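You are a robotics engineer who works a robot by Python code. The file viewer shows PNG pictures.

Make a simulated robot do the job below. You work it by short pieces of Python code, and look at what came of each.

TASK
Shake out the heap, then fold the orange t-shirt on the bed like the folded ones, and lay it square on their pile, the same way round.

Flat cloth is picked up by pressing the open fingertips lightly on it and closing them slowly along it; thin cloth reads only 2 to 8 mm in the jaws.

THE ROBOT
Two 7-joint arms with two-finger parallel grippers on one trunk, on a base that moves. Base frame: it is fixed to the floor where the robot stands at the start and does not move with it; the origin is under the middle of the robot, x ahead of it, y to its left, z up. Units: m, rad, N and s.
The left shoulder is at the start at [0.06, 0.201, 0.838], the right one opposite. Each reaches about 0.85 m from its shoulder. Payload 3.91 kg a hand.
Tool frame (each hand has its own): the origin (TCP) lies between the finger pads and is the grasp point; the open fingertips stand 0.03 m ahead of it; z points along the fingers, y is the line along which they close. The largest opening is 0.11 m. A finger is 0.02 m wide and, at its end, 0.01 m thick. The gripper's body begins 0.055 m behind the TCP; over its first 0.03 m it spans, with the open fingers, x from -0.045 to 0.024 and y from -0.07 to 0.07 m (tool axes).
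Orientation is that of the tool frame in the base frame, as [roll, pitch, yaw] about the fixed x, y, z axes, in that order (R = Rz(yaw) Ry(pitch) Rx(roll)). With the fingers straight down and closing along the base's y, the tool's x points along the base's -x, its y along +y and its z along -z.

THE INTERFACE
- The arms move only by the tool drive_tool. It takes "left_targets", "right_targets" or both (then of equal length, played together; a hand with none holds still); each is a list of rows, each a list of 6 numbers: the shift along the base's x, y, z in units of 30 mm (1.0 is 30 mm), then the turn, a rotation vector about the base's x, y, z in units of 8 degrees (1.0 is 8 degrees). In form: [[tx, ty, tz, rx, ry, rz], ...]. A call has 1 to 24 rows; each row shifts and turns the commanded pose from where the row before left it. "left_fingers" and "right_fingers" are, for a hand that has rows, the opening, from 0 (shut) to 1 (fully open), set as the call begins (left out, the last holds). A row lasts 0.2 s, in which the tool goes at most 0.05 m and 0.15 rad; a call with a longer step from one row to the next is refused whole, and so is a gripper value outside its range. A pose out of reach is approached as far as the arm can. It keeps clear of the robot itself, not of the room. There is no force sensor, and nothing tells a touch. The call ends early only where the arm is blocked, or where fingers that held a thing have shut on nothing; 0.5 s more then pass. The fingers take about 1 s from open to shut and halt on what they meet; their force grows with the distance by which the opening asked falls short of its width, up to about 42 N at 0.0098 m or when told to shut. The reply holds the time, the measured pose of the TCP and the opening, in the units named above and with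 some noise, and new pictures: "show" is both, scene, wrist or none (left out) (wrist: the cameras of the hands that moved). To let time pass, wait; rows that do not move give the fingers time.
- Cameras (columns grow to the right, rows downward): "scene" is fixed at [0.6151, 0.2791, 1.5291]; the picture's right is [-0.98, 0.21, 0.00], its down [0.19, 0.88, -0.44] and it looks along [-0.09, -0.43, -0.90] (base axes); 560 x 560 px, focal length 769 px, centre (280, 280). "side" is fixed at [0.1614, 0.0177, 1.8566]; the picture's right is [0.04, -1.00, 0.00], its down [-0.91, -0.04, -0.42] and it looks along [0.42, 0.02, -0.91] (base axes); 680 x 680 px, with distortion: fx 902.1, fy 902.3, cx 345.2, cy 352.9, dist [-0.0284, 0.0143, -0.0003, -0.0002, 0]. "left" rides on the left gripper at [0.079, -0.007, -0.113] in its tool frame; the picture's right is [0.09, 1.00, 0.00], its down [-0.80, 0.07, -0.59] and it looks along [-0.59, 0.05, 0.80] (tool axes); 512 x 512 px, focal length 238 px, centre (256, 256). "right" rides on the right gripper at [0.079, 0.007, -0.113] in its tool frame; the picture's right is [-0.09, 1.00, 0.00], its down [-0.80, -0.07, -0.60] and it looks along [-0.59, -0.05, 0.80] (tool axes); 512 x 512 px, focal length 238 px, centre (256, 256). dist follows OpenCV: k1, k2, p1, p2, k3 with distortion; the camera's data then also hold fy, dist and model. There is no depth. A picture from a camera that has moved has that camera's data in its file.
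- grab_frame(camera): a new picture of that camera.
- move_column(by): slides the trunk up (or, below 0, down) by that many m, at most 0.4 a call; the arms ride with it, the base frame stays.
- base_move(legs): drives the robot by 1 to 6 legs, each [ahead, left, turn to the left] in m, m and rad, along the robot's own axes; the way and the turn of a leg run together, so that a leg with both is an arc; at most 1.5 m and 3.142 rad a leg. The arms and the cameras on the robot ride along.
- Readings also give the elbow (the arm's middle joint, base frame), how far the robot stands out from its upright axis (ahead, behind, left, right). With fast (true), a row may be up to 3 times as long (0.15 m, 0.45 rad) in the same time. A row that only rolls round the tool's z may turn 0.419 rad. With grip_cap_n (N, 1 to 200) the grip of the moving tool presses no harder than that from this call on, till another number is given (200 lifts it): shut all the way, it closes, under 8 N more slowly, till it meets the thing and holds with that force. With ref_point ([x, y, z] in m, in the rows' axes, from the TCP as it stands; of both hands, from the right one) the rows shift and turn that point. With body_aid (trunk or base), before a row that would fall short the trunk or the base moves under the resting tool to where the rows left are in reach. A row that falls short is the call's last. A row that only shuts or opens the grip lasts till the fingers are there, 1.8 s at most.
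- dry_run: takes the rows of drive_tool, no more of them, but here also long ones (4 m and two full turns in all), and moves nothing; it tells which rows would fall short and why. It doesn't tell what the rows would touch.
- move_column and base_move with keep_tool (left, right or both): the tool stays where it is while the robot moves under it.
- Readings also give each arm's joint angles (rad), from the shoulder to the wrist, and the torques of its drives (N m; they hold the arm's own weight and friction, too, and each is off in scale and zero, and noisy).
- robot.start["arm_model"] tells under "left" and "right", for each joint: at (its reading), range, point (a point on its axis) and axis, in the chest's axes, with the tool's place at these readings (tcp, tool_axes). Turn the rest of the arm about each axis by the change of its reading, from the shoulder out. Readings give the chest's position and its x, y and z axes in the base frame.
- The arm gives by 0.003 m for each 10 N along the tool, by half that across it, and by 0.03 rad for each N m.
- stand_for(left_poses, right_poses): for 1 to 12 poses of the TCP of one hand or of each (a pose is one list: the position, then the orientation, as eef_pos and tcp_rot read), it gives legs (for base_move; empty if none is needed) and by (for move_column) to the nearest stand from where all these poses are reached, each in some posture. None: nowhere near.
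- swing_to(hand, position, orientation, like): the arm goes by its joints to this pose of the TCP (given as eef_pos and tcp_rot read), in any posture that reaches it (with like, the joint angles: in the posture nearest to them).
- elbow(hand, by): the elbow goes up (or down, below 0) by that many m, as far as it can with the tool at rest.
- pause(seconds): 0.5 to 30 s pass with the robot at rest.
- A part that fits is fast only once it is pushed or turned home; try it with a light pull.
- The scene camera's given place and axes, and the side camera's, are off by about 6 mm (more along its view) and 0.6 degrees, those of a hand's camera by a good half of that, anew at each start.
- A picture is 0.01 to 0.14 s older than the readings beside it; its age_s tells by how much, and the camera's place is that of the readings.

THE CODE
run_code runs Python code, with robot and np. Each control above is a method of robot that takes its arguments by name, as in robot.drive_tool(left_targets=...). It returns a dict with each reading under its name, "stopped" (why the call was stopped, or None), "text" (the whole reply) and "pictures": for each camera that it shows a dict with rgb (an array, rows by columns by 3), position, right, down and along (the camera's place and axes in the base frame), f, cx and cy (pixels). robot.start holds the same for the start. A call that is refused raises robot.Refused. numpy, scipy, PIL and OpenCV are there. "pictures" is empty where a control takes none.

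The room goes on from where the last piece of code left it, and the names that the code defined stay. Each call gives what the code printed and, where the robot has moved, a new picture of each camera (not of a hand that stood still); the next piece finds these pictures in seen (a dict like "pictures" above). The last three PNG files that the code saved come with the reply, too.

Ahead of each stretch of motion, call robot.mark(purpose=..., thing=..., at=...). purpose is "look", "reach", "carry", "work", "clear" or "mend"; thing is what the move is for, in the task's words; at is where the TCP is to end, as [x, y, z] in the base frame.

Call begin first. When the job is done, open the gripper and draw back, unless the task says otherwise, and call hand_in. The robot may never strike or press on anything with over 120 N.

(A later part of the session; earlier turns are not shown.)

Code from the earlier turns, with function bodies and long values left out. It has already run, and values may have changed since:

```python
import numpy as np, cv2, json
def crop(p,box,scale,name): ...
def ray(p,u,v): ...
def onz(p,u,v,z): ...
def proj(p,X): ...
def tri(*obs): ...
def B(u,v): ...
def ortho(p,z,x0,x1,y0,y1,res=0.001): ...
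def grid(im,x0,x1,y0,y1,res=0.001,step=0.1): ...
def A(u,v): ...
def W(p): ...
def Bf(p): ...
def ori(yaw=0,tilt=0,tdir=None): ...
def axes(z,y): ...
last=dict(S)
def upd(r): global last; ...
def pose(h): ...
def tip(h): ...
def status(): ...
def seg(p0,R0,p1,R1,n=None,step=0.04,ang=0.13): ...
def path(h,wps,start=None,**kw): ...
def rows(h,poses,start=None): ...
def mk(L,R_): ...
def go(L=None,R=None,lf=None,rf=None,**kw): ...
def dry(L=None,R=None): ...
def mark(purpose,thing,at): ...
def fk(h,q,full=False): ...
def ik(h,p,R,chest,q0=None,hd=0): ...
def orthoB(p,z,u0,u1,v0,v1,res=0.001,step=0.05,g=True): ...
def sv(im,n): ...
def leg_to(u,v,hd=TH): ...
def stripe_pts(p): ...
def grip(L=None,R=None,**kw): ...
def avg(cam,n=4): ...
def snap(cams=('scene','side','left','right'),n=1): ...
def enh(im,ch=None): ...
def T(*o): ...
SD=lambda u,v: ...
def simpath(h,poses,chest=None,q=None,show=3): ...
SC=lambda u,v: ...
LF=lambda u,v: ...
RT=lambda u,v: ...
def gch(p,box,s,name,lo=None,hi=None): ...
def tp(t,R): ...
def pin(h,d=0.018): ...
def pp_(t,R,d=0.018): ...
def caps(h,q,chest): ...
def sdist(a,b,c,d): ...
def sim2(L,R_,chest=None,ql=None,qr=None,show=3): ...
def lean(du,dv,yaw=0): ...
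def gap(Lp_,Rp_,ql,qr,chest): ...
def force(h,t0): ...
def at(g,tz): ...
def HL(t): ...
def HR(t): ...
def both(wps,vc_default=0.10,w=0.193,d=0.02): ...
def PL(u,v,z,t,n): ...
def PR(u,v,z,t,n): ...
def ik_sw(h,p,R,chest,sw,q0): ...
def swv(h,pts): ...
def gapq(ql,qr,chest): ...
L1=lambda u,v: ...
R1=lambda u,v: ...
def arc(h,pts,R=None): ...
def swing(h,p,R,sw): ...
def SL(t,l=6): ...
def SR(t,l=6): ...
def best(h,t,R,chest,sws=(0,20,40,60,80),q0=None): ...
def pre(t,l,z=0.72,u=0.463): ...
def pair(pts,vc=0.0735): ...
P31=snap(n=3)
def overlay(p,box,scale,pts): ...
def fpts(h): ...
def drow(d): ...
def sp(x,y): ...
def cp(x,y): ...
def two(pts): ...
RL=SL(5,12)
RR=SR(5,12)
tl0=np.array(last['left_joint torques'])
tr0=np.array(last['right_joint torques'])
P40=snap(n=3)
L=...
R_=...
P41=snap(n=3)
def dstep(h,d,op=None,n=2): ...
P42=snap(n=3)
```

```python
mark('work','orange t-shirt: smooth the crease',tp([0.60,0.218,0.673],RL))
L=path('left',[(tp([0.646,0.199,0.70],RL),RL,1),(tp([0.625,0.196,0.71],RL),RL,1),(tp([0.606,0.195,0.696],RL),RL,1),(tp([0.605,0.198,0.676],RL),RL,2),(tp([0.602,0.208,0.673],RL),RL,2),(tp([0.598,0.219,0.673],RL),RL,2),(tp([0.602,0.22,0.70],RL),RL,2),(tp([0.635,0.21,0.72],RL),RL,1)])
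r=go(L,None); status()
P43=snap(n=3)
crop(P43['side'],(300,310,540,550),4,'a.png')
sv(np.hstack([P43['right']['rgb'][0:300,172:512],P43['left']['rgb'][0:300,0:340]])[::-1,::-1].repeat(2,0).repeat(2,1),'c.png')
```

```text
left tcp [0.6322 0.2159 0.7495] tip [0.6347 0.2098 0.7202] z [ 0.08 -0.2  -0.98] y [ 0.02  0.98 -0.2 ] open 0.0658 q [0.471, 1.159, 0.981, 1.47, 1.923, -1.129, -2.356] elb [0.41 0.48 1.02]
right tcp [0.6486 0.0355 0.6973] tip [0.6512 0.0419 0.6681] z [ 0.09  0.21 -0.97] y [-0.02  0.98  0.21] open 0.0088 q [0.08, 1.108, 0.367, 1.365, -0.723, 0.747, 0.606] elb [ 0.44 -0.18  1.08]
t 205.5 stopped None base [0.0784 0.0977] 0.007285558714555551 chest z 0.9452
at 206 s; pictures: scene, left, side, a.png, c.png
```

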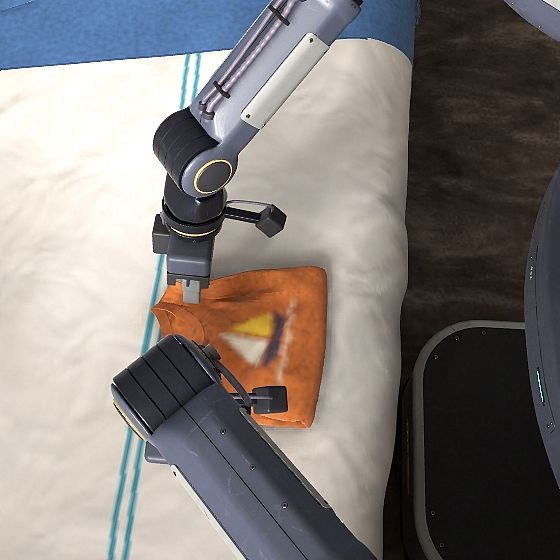

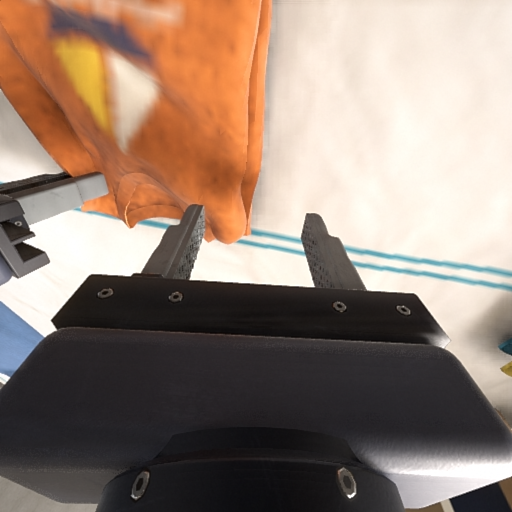

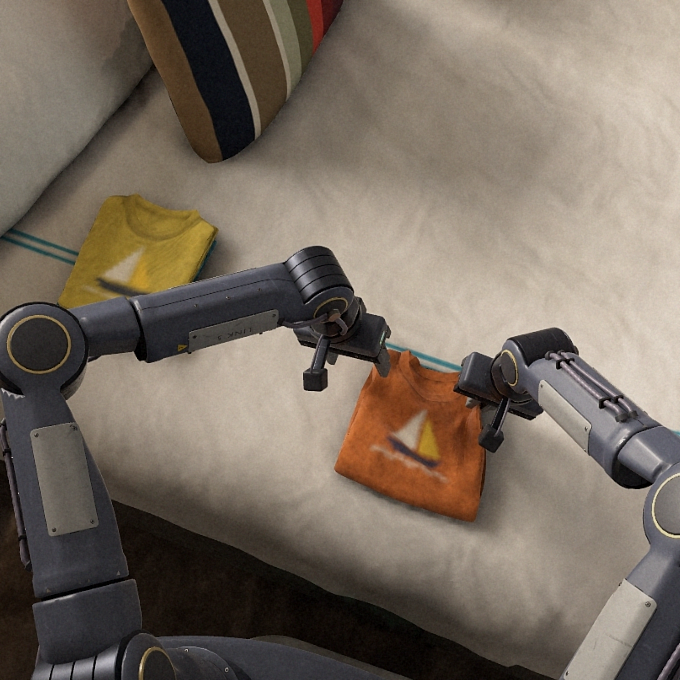

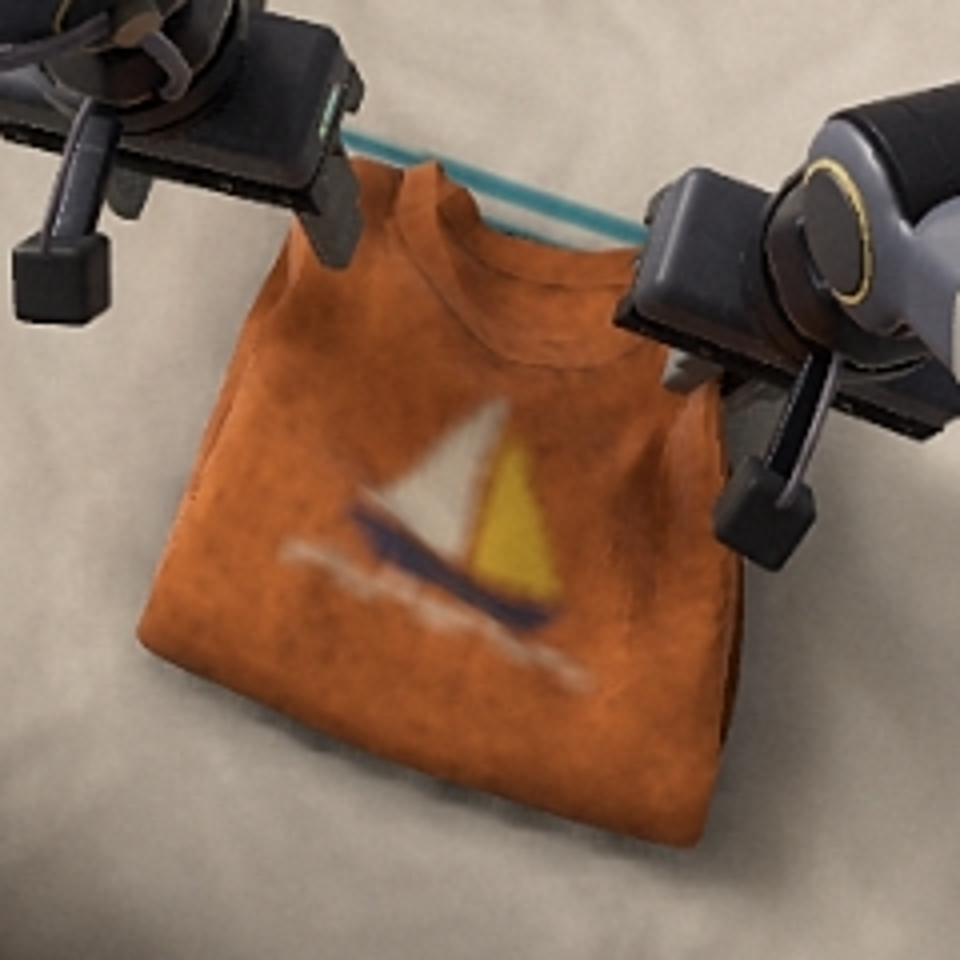

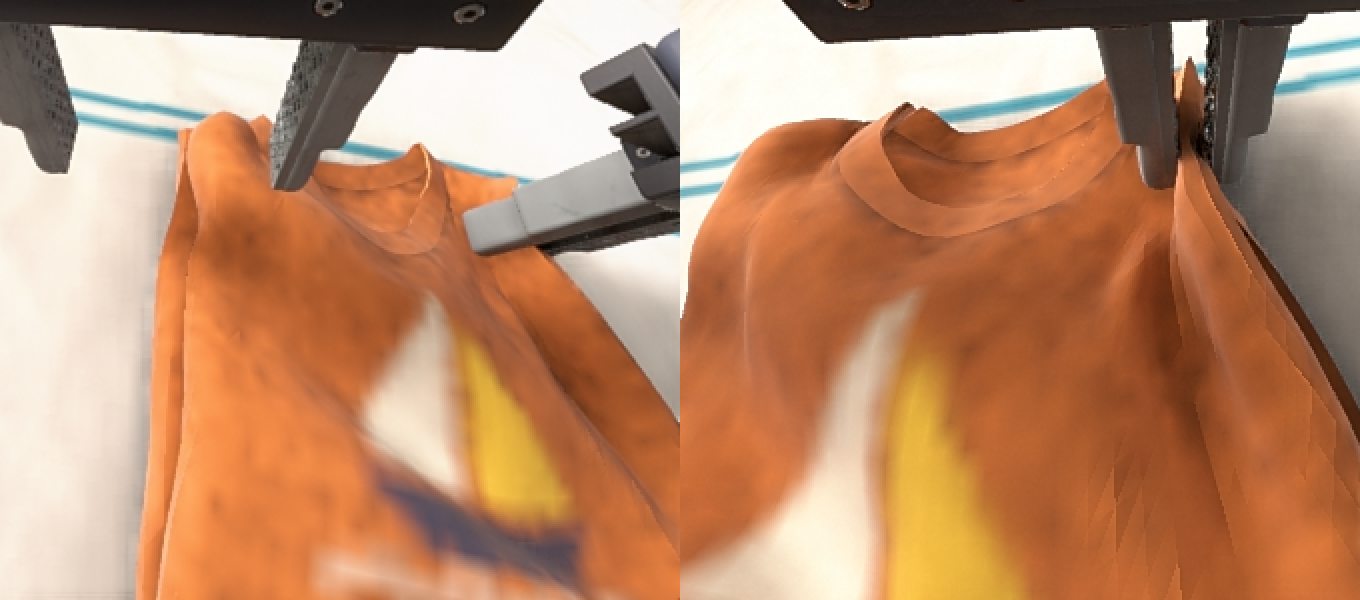

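```python
sv(np.hstack([orthoB(P43['left'],0.668,0.54,0.72,0.12,0.24,res=0.0003,step=0.01),orthoB(P43['left'],0.69,0.54,0.72,0.12,0.24,res=0.0003,step=0.01)]),'a.png')
sv(orthoB(P43['side'],0.685,0.46,0.72,-0.03,0.23,res=0.0004,step=0.02),'b.png')
```

```text
at 206 s; pictures: a.png, b.png
```

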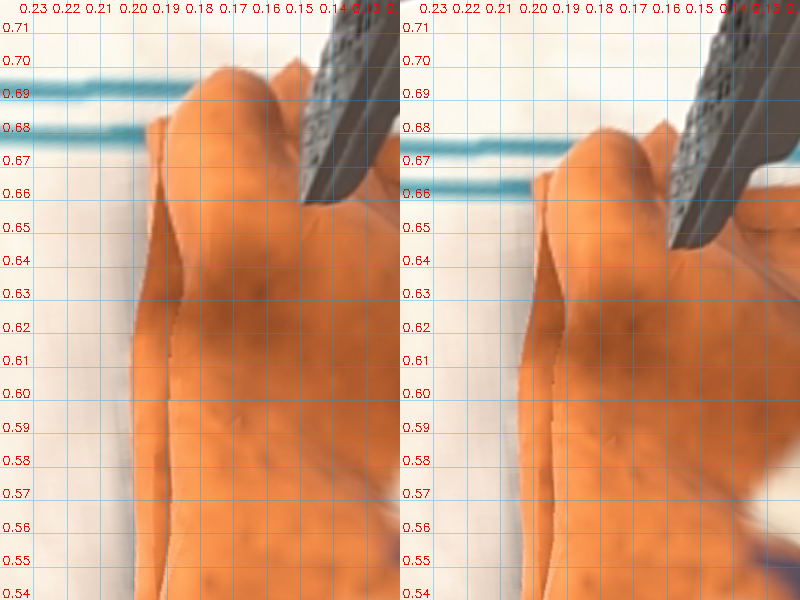

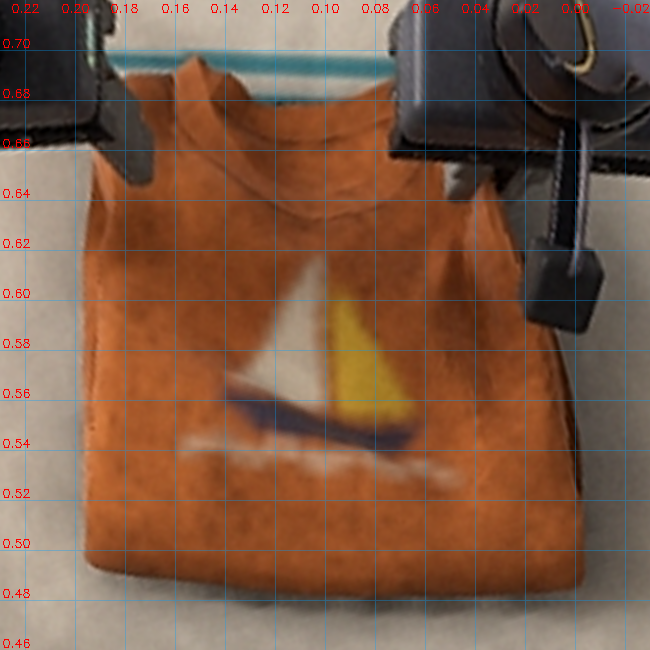

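```python
mark('reach','left edge of the folded orange t-shirt',tp([0.65,0.173,0.664],RL))
L=path('left',[(tp([0.649,0.184,0.716],RL),RL,2),(tp([0.65,0.182,0.695],RL),RL,1),(tp([0.65,0.1865,0.675],RL),RL,2),(tp([0.65,0.1865,0.6665],RL),RL,1)])
r=go(L,None,lf=0.375); print(tip('left').round(4),force('left',tl0))
if force('left',tl0)[2]<1.0: r=dstep('left',[0,0,-0.002],n=1)
P44=snap(('left',),n=2)
r=dstep('left',[0,-0.006,-0.001],0.245)
r=dstep('left',[0,-0.0045,-0.001],0.145)
r=dstep('left',[0,-0.003,-0.0005],0.0)
P45=snap(n=3)
crop(P45['side'],(300,310,540,550),4,'a.png')
sv(np.hstack([P45['left']['rgb'][0:300,60:400],P44['left']['rgb'][0:300,60:400]])[::-1,::-1].repeat(2,0).repeat(2,1),'c.png')
```

```text
[0.6501 0.1865 0.6699] [-1.7  0.2  7.6]
left 0.245 None 0.0273 [0.6501 0.183  0.6681] [-0.2  4.4  5.8]
left 0.145 None 0.0157 [0.6503 0.1758 0.6676] [1.2 1.2 6.8]
left 0.0 None 0.008 [0.6502 0.1735 0.6681] [-0.1  2.3  9.9]
at 210 s; pictures: scene, left, side, a.png, c.png
```

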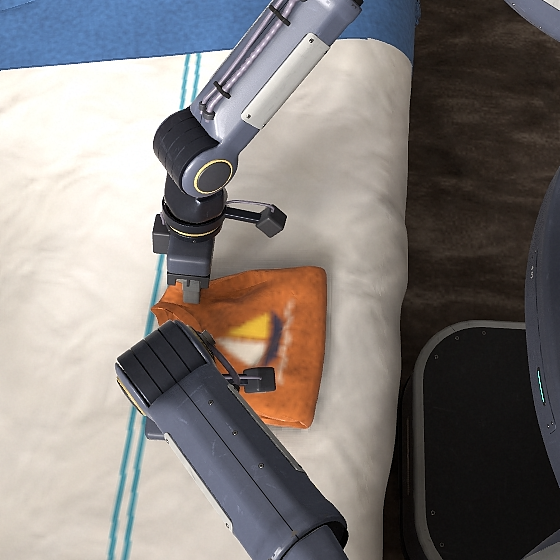

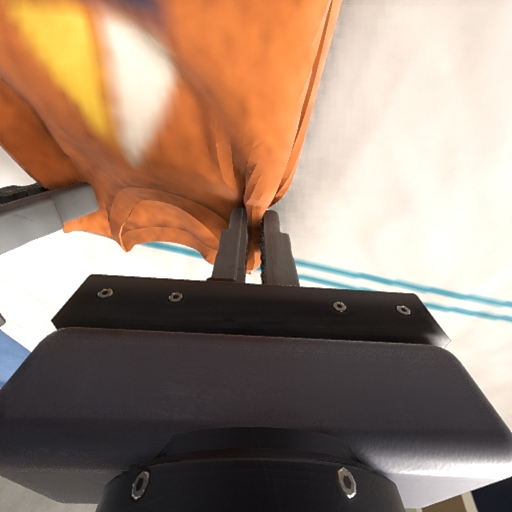

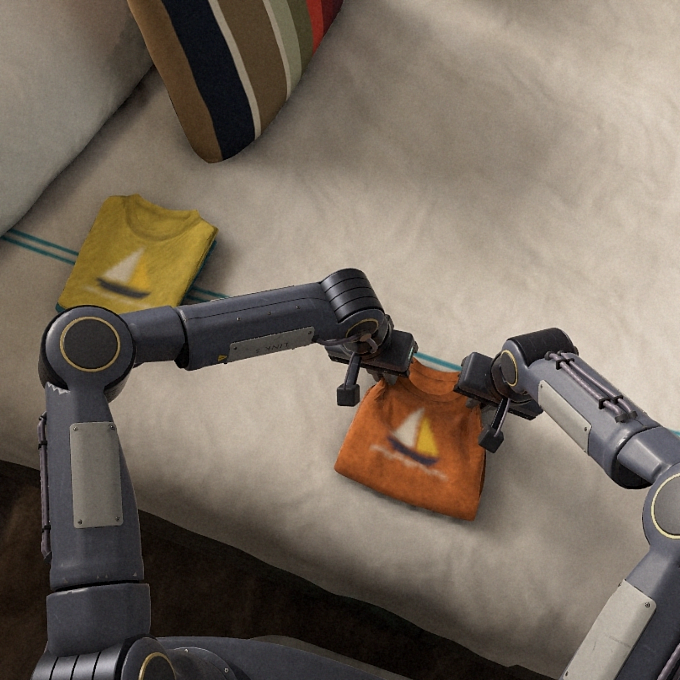

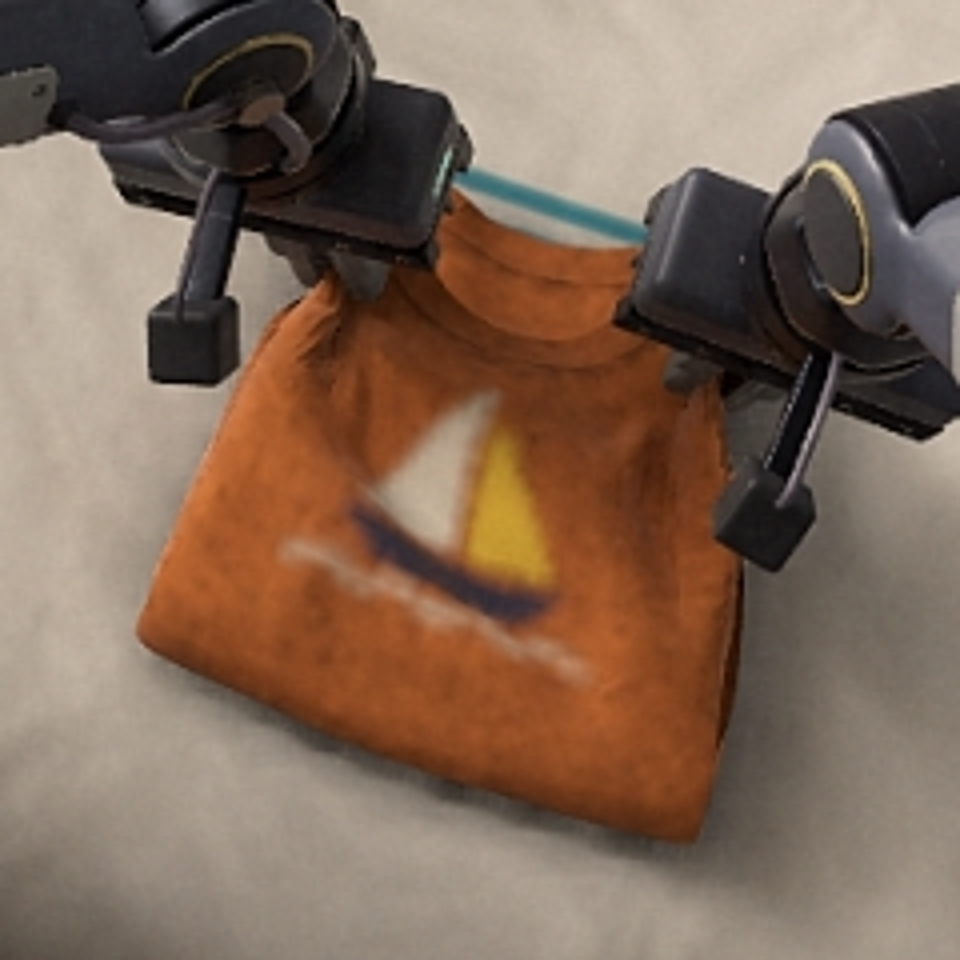

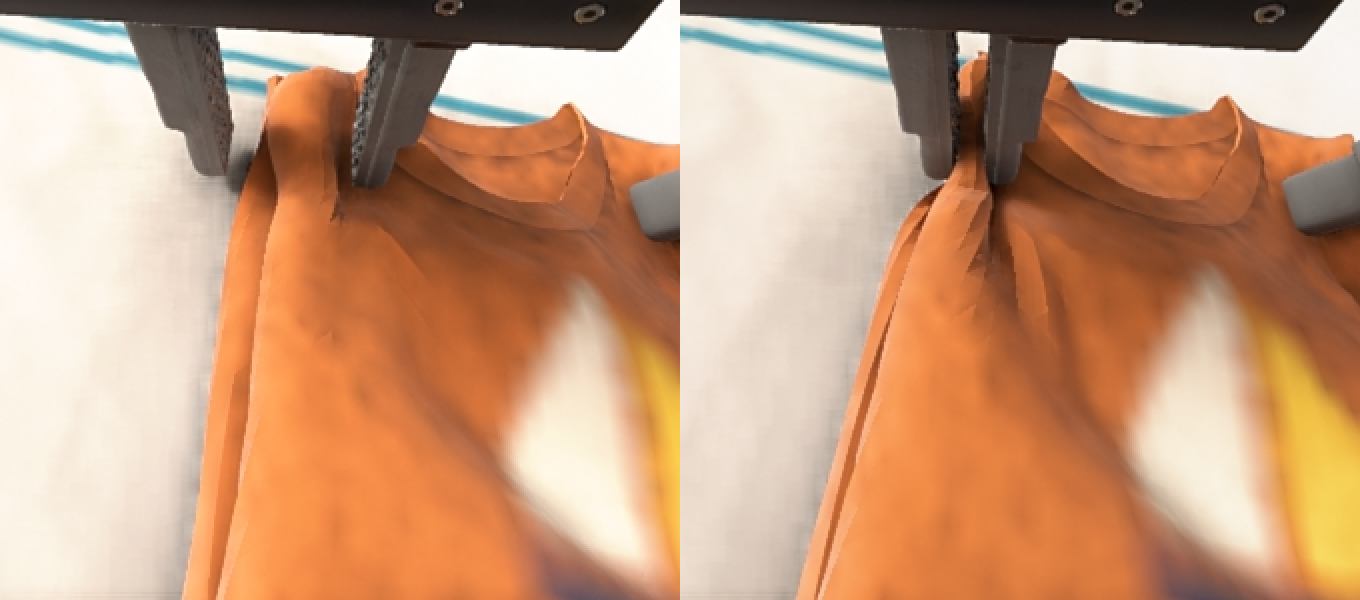

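```python
mark('carry','folded orange t-shirt',tp([0.76,0.578,0.705],SL(15,13)))
a,b=pair([(0.649,0.066,0.69,5,12,2),(0.646,0.067,0.722,2,13,2)],0.1077)
r=go(path('left',a),path('right',b)); status()
P46=snap(n=3)
crop(P46['side'],(300,310,540,550),4,'a.png')
crop(P46['scene'],(120,230,350,450),4,'b.png')
sv(np.hstack([P46['right']['rgb'][0:300,100:512],P46['left']['rgb'][0:300,0:400]])[::-1,::-1].repeat(2,0).repeat(2,1),'c.png')
```

```text
left tcp [0.6453 0.1812 0.7475] tip [0.6463 0.1743 0.7183] z [ 0.03 -0.23 -0.97] y [ 0.01  0.97 -0.23] open 0.0066 q [0.38, 1.227, 0.981, 1.347, 1.967, -1.176, -2.37] elb [0.43 0.45 1.01]
right tcp [0.6451 0.0335 0.7474] tip [0.646  0.04   0.7181] z [ 0.03  0.22 -0.98] y [-0.01  0.98  0.22] open 0.0073 q [0.091, 1.037, 0.443, 1.339, -0.665, 0.916, 0.579] elb [ 0.43 -0.19  1.1 ]
t 210.8 stopped None base [0.0784 0.0977] 0.007285558714555551 chest z 0.9451
at 211 s; pictures: scene, right, left, side, a.png, b.png, c.png
```

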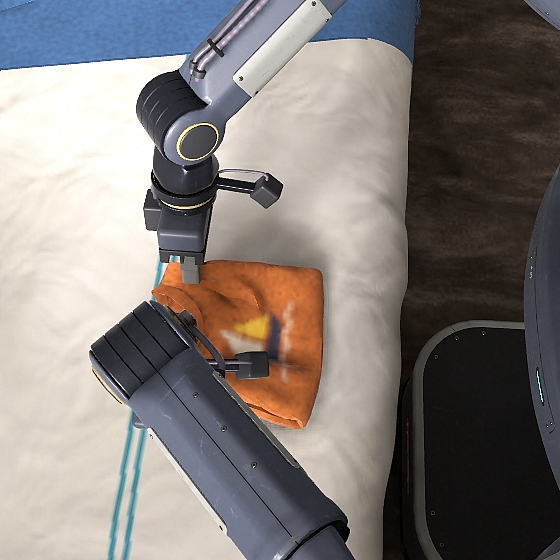

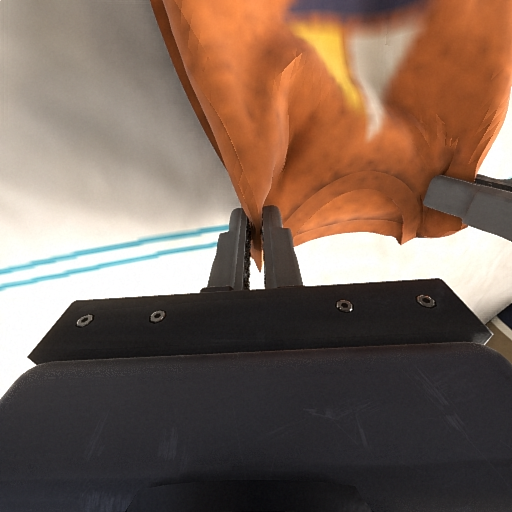

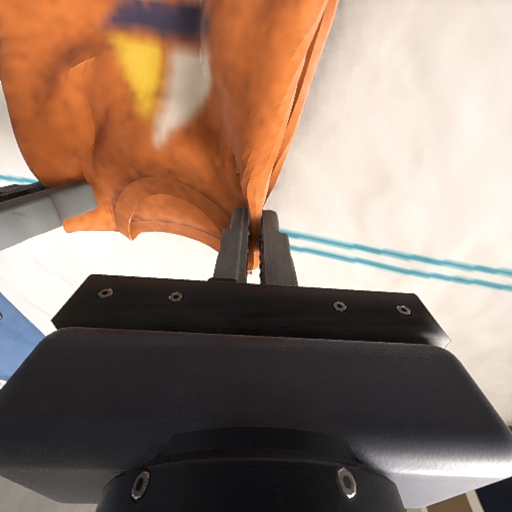

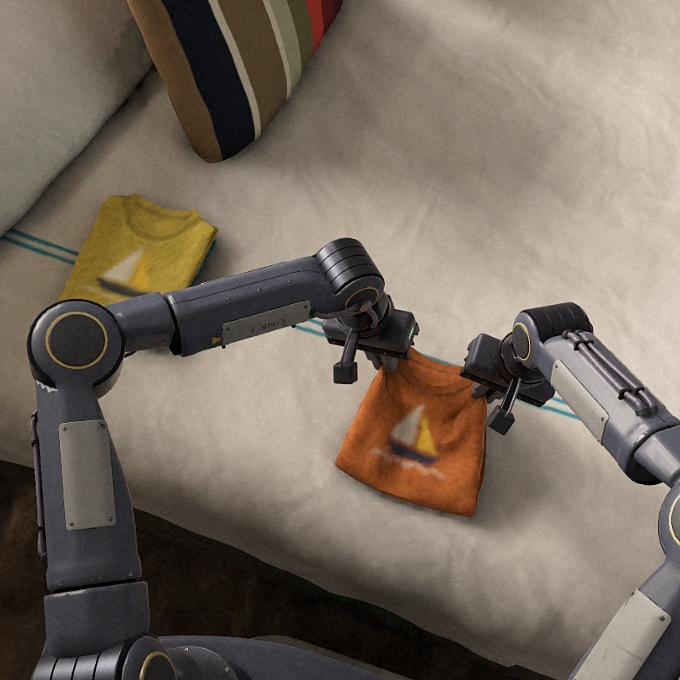

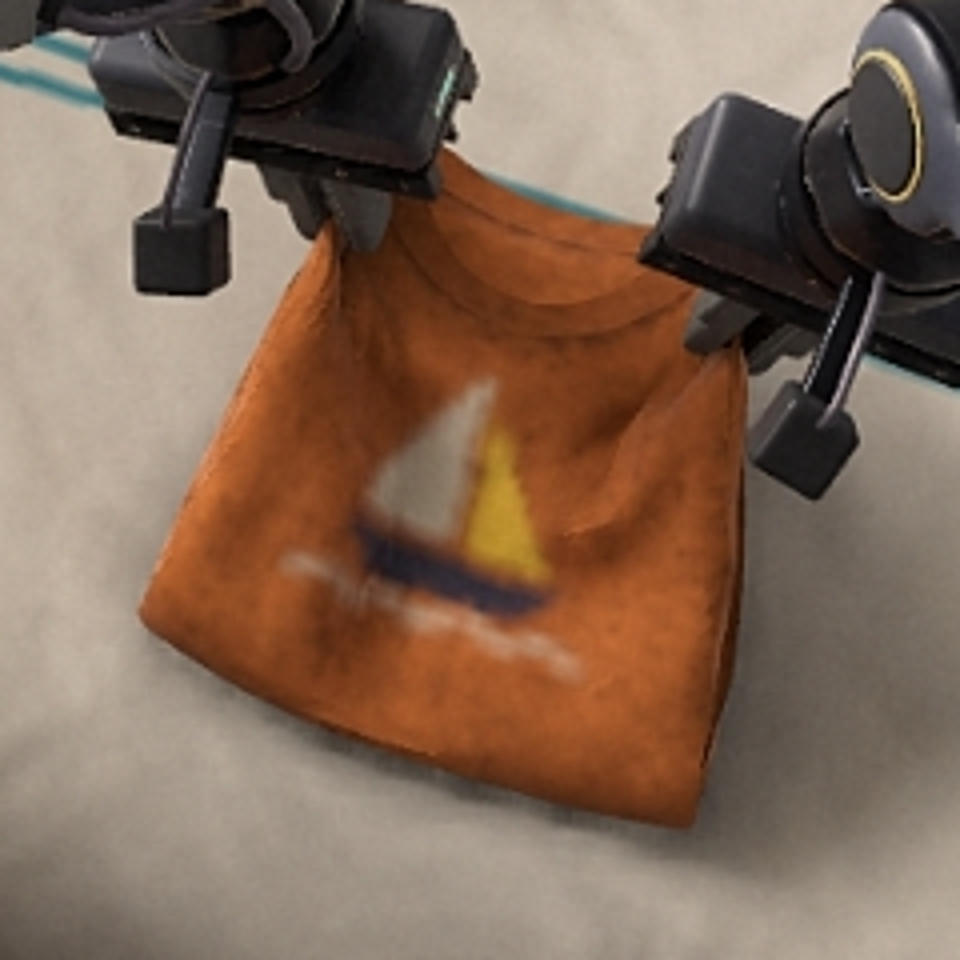

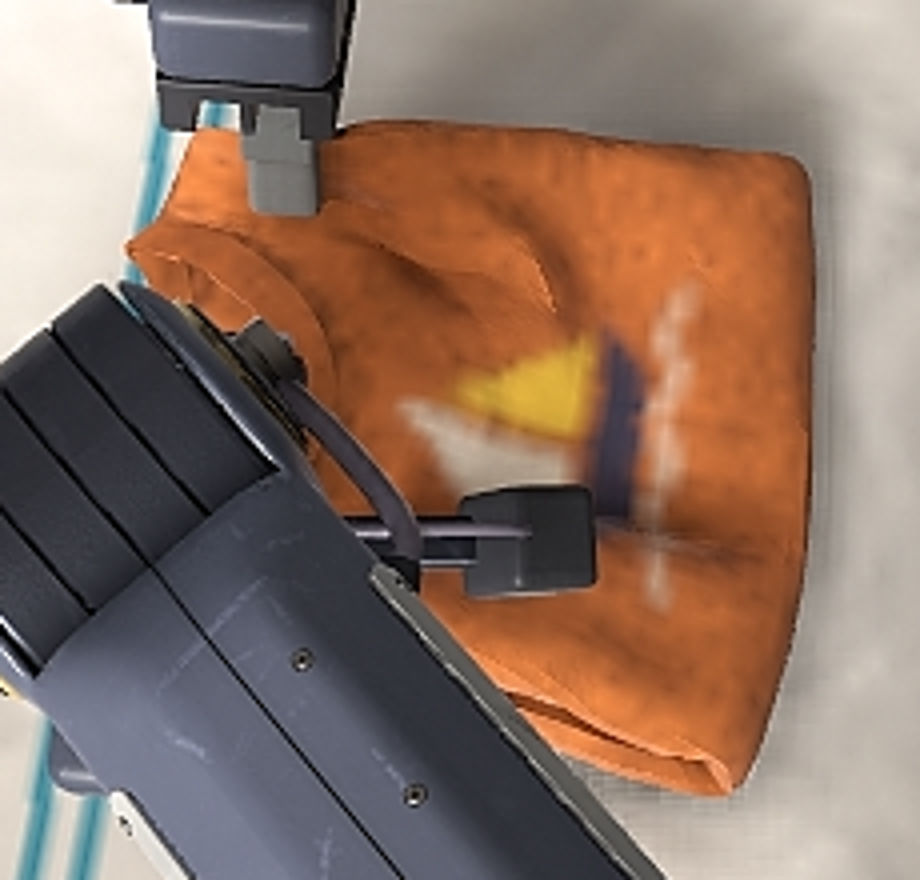

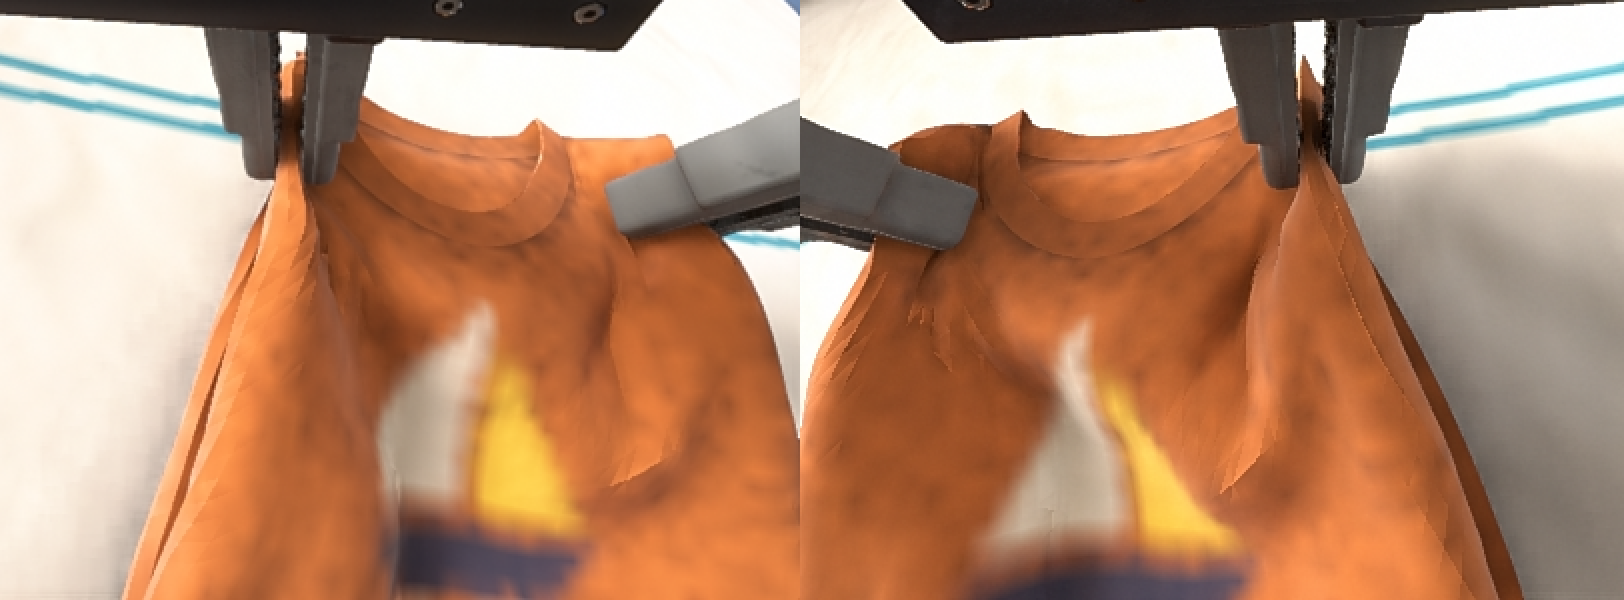

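```python
a,b=pair([(0.636,0.0675,0.80,-6,14,4),(0.635,0.0675,0.885,-12,14,4)],0.1077)
L=path('left',a);R_=path('right',b); d=dry(L,R_)
if 'every row' in d['text']:
    r=go(L,R_); status(); print(last['stands out'])
    P47=snap(n=3)
    crop(P47['side'],(280,270,560,530),3.5,'a.png')
    crop(P47['scene'],(100,180,350,450),3.5,'b.png')
```

```text
every row is in reach
left tcp [0.641  0.1827 0.9133] tip [0.6349 0.1755 0.8848] z [-0.2  -0.24 -0.95] y [-0.05  0.97 -0.23] open 0.0066 q [0.204, 1.101, 1.105, 0.974, 2.253, -1.719, -2.454] elb [0.43 0.41 1.07]
right tcp [0.6408 0.0329 0.9139] tip [0.6348 0.0403 0.8854] z [-0.2   0.25 -0.95] y [0.05 0.97 0.24] open 0.0073 q [0.005, 0.939, 0.557, 0.976, -0.452, 1.552, 0.527] elb [ 0.41 -0.17  1.13]
t 212.9 stopped None base [0.0784 0.0977] 0.007285558714555551 chest z 0.9465
[0.67, 0.29, 0.39, 0.35]
at 213 s; pictures: scene, right, left, side, a.png, b.png
```

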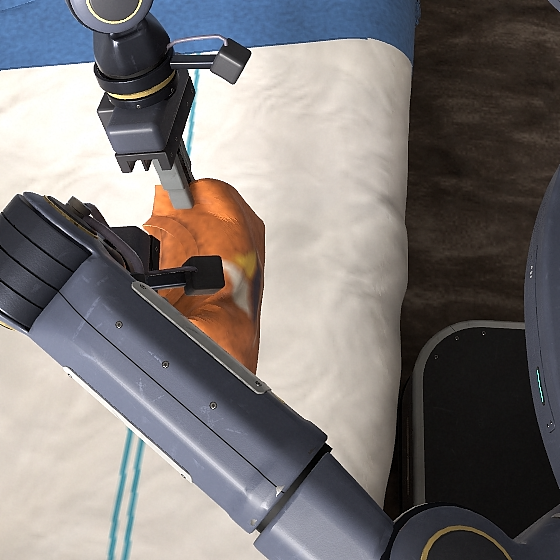

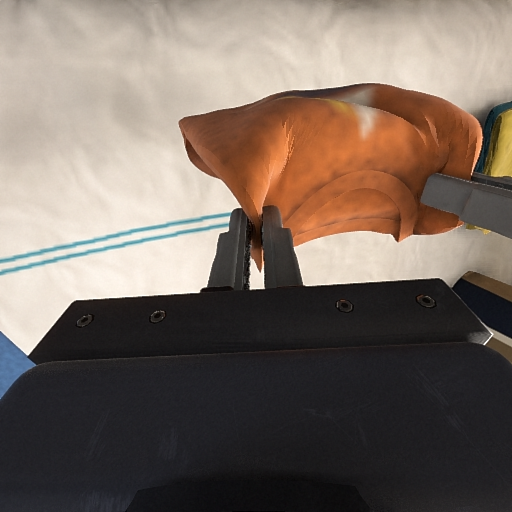

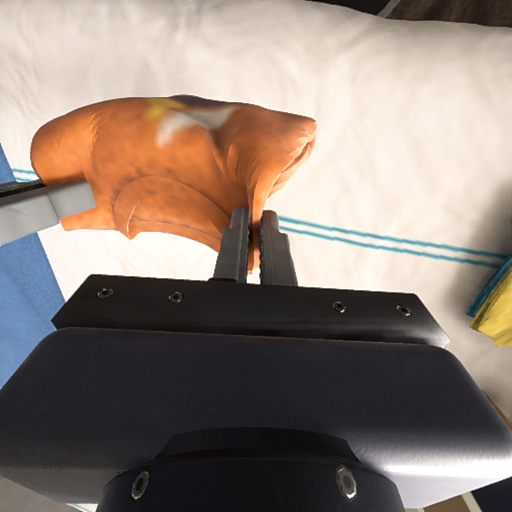

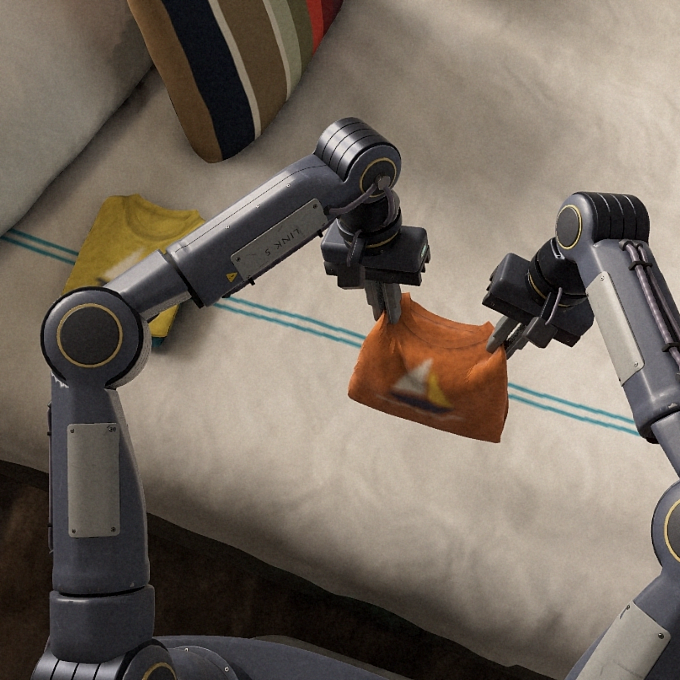

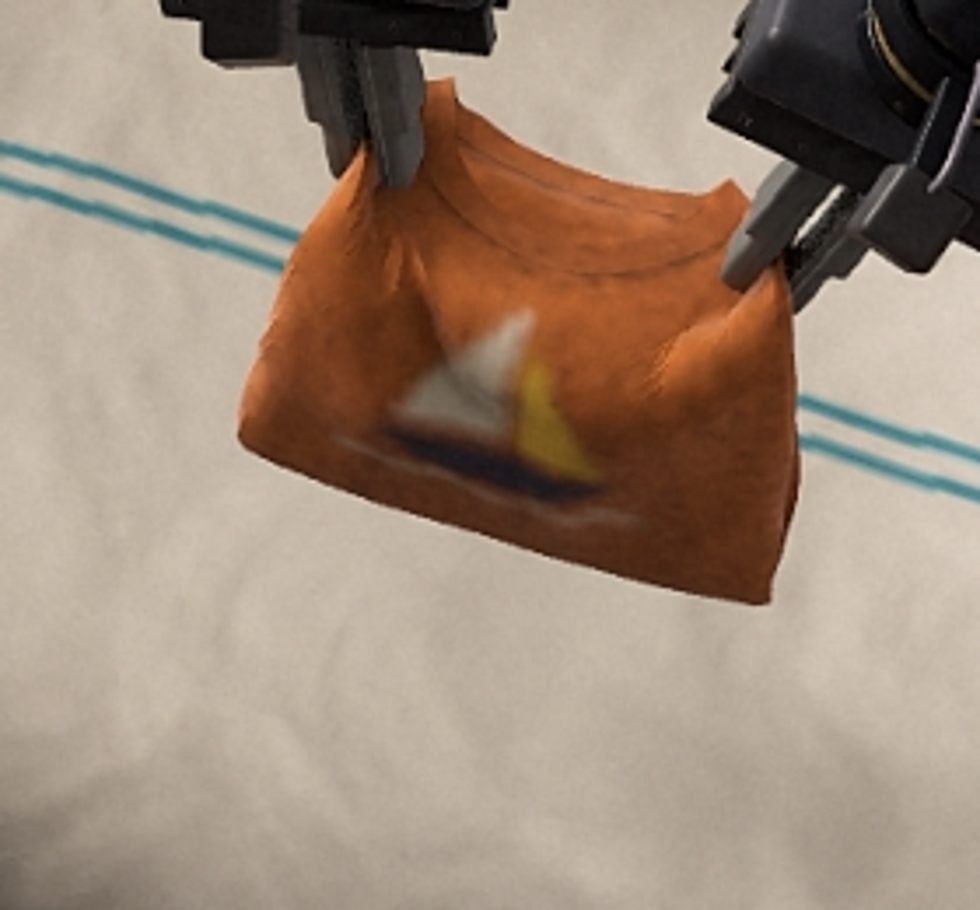

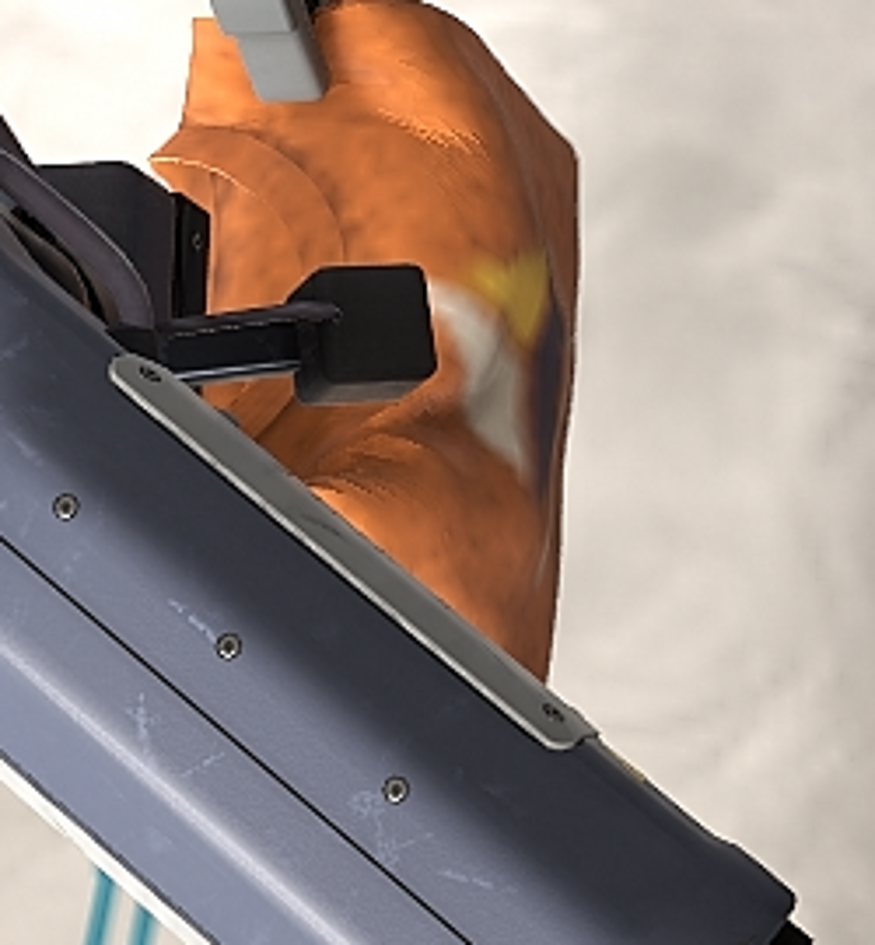

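```python
print('Lfold',T((P47['left'],316,122),(P47['side'],348.5,395.5)))
print('Rfold',T((P47['right'],179,122),(P47['side'],499.5,442),(P47['scene'],265,224)))
o=0.475-0.0977; ou=0.07-0.0784
a,b=pair([(0.66-ou,0.0675,0.875,-5,14,3),(0.69-ou,0.0675,0.82,5,14,3),(0.735-ou,0.0675,0.76,12,14,3),(0.76-ou,0.0675,0.71,15,14,3)],0.578-o)
d=dry(path('left',a),path('right',b))
lo=min(T((P47['left'],316,122),(P47['side'],348.5,395.5))[0][2],T((P47['right'],179,122),(P47['side'],499.5,442))[0][2])
if 'every row' in d['text'] and lo>0.715:
    r=upd(robot.base_move(legs=[leg_to(0.07,0.475)])); print(r['stopped']); status()
    P48=snap(n=3)
    crop(P48['side'],(0,120,330,420),3,'a.png')
```

```text
Lfold (array([0.561, 0.198, 0.793]), array([0.001, 0.001]))
Rfold (array([0.56 , 0.002, 0.787]), array([0.002, 0.005, 0.004]))
every row is in reach
None
left tcp [0.632  0.5551 0.9131] tip [0.6259 0.5479 0.8846] z [-0.2  -0.24 -0.95] y [-0.05  0.97 -0.23] open 0.0066 q [0.204, 1.101, 1.105, 0.974, 2.253, -1.719, -2.454] elb [0.42 0.78 1.07]
right tcp [0.6316 0.4055 0.9135] tip [0.6256 0.4129 0.885 ] z [-0.2   0.24 -0.95] y [0.05 0.97 0.24] open 0.0073 q [0.005, 0.941, 0.557, 0.977, -0.452, 1.55, 0.529] elb [0.4  0.2  1.13]
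t 215.8 stopped None base [0.0614 0.4703] 0.009285558714555553 chest z 0.9465
at 217 s; pictures: scene, right, left, side, a.png
```

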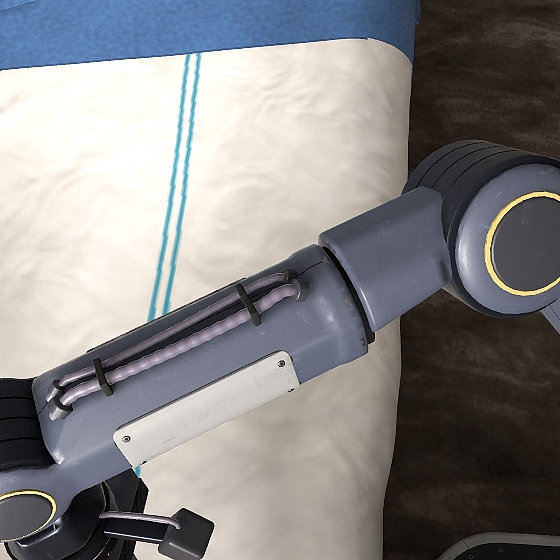

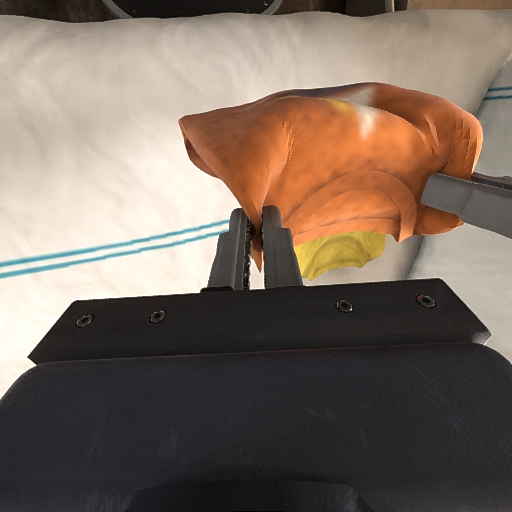

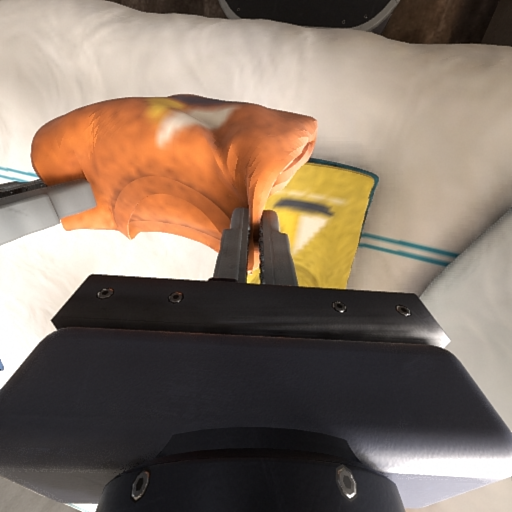

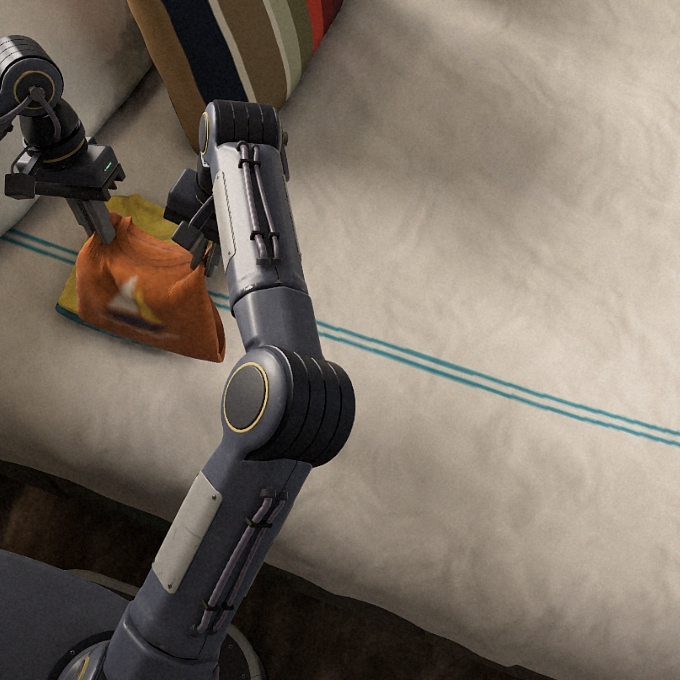

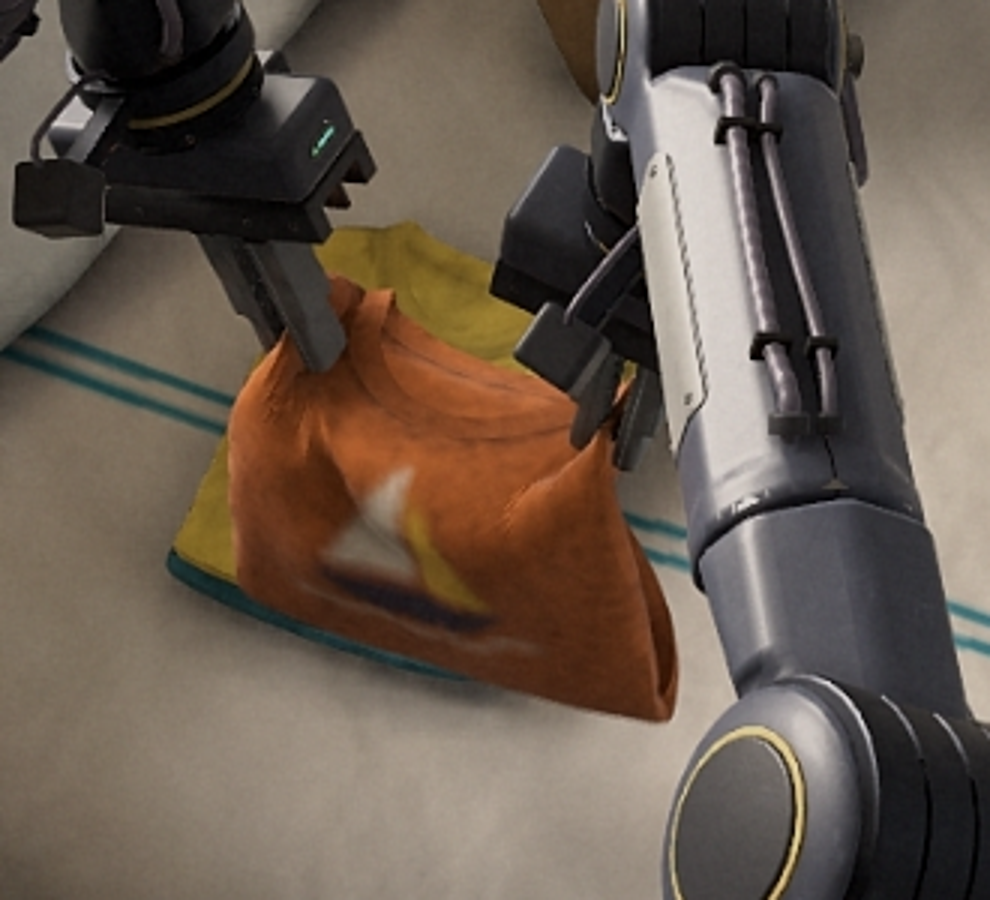

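```python
P48=snap(n=6)
bp=(0.56,0.84,0.44,0.72)
sv(np.hstack([orthoB(P48[c],0.695,*bp,res=0.0005,step=0.02) for c in ('left','right')]+[orthoB(P31['side'],0.695,*bp,res=0.0005,step=0.02)]),'a.png')
crop(P48['left'],(260,140,400,300),6,'b.png')
crop(P31['side'],(45,180,230,355),5,'c.png')
```

```text
at 217 s; pictures: a.png, b.png, c.png
```

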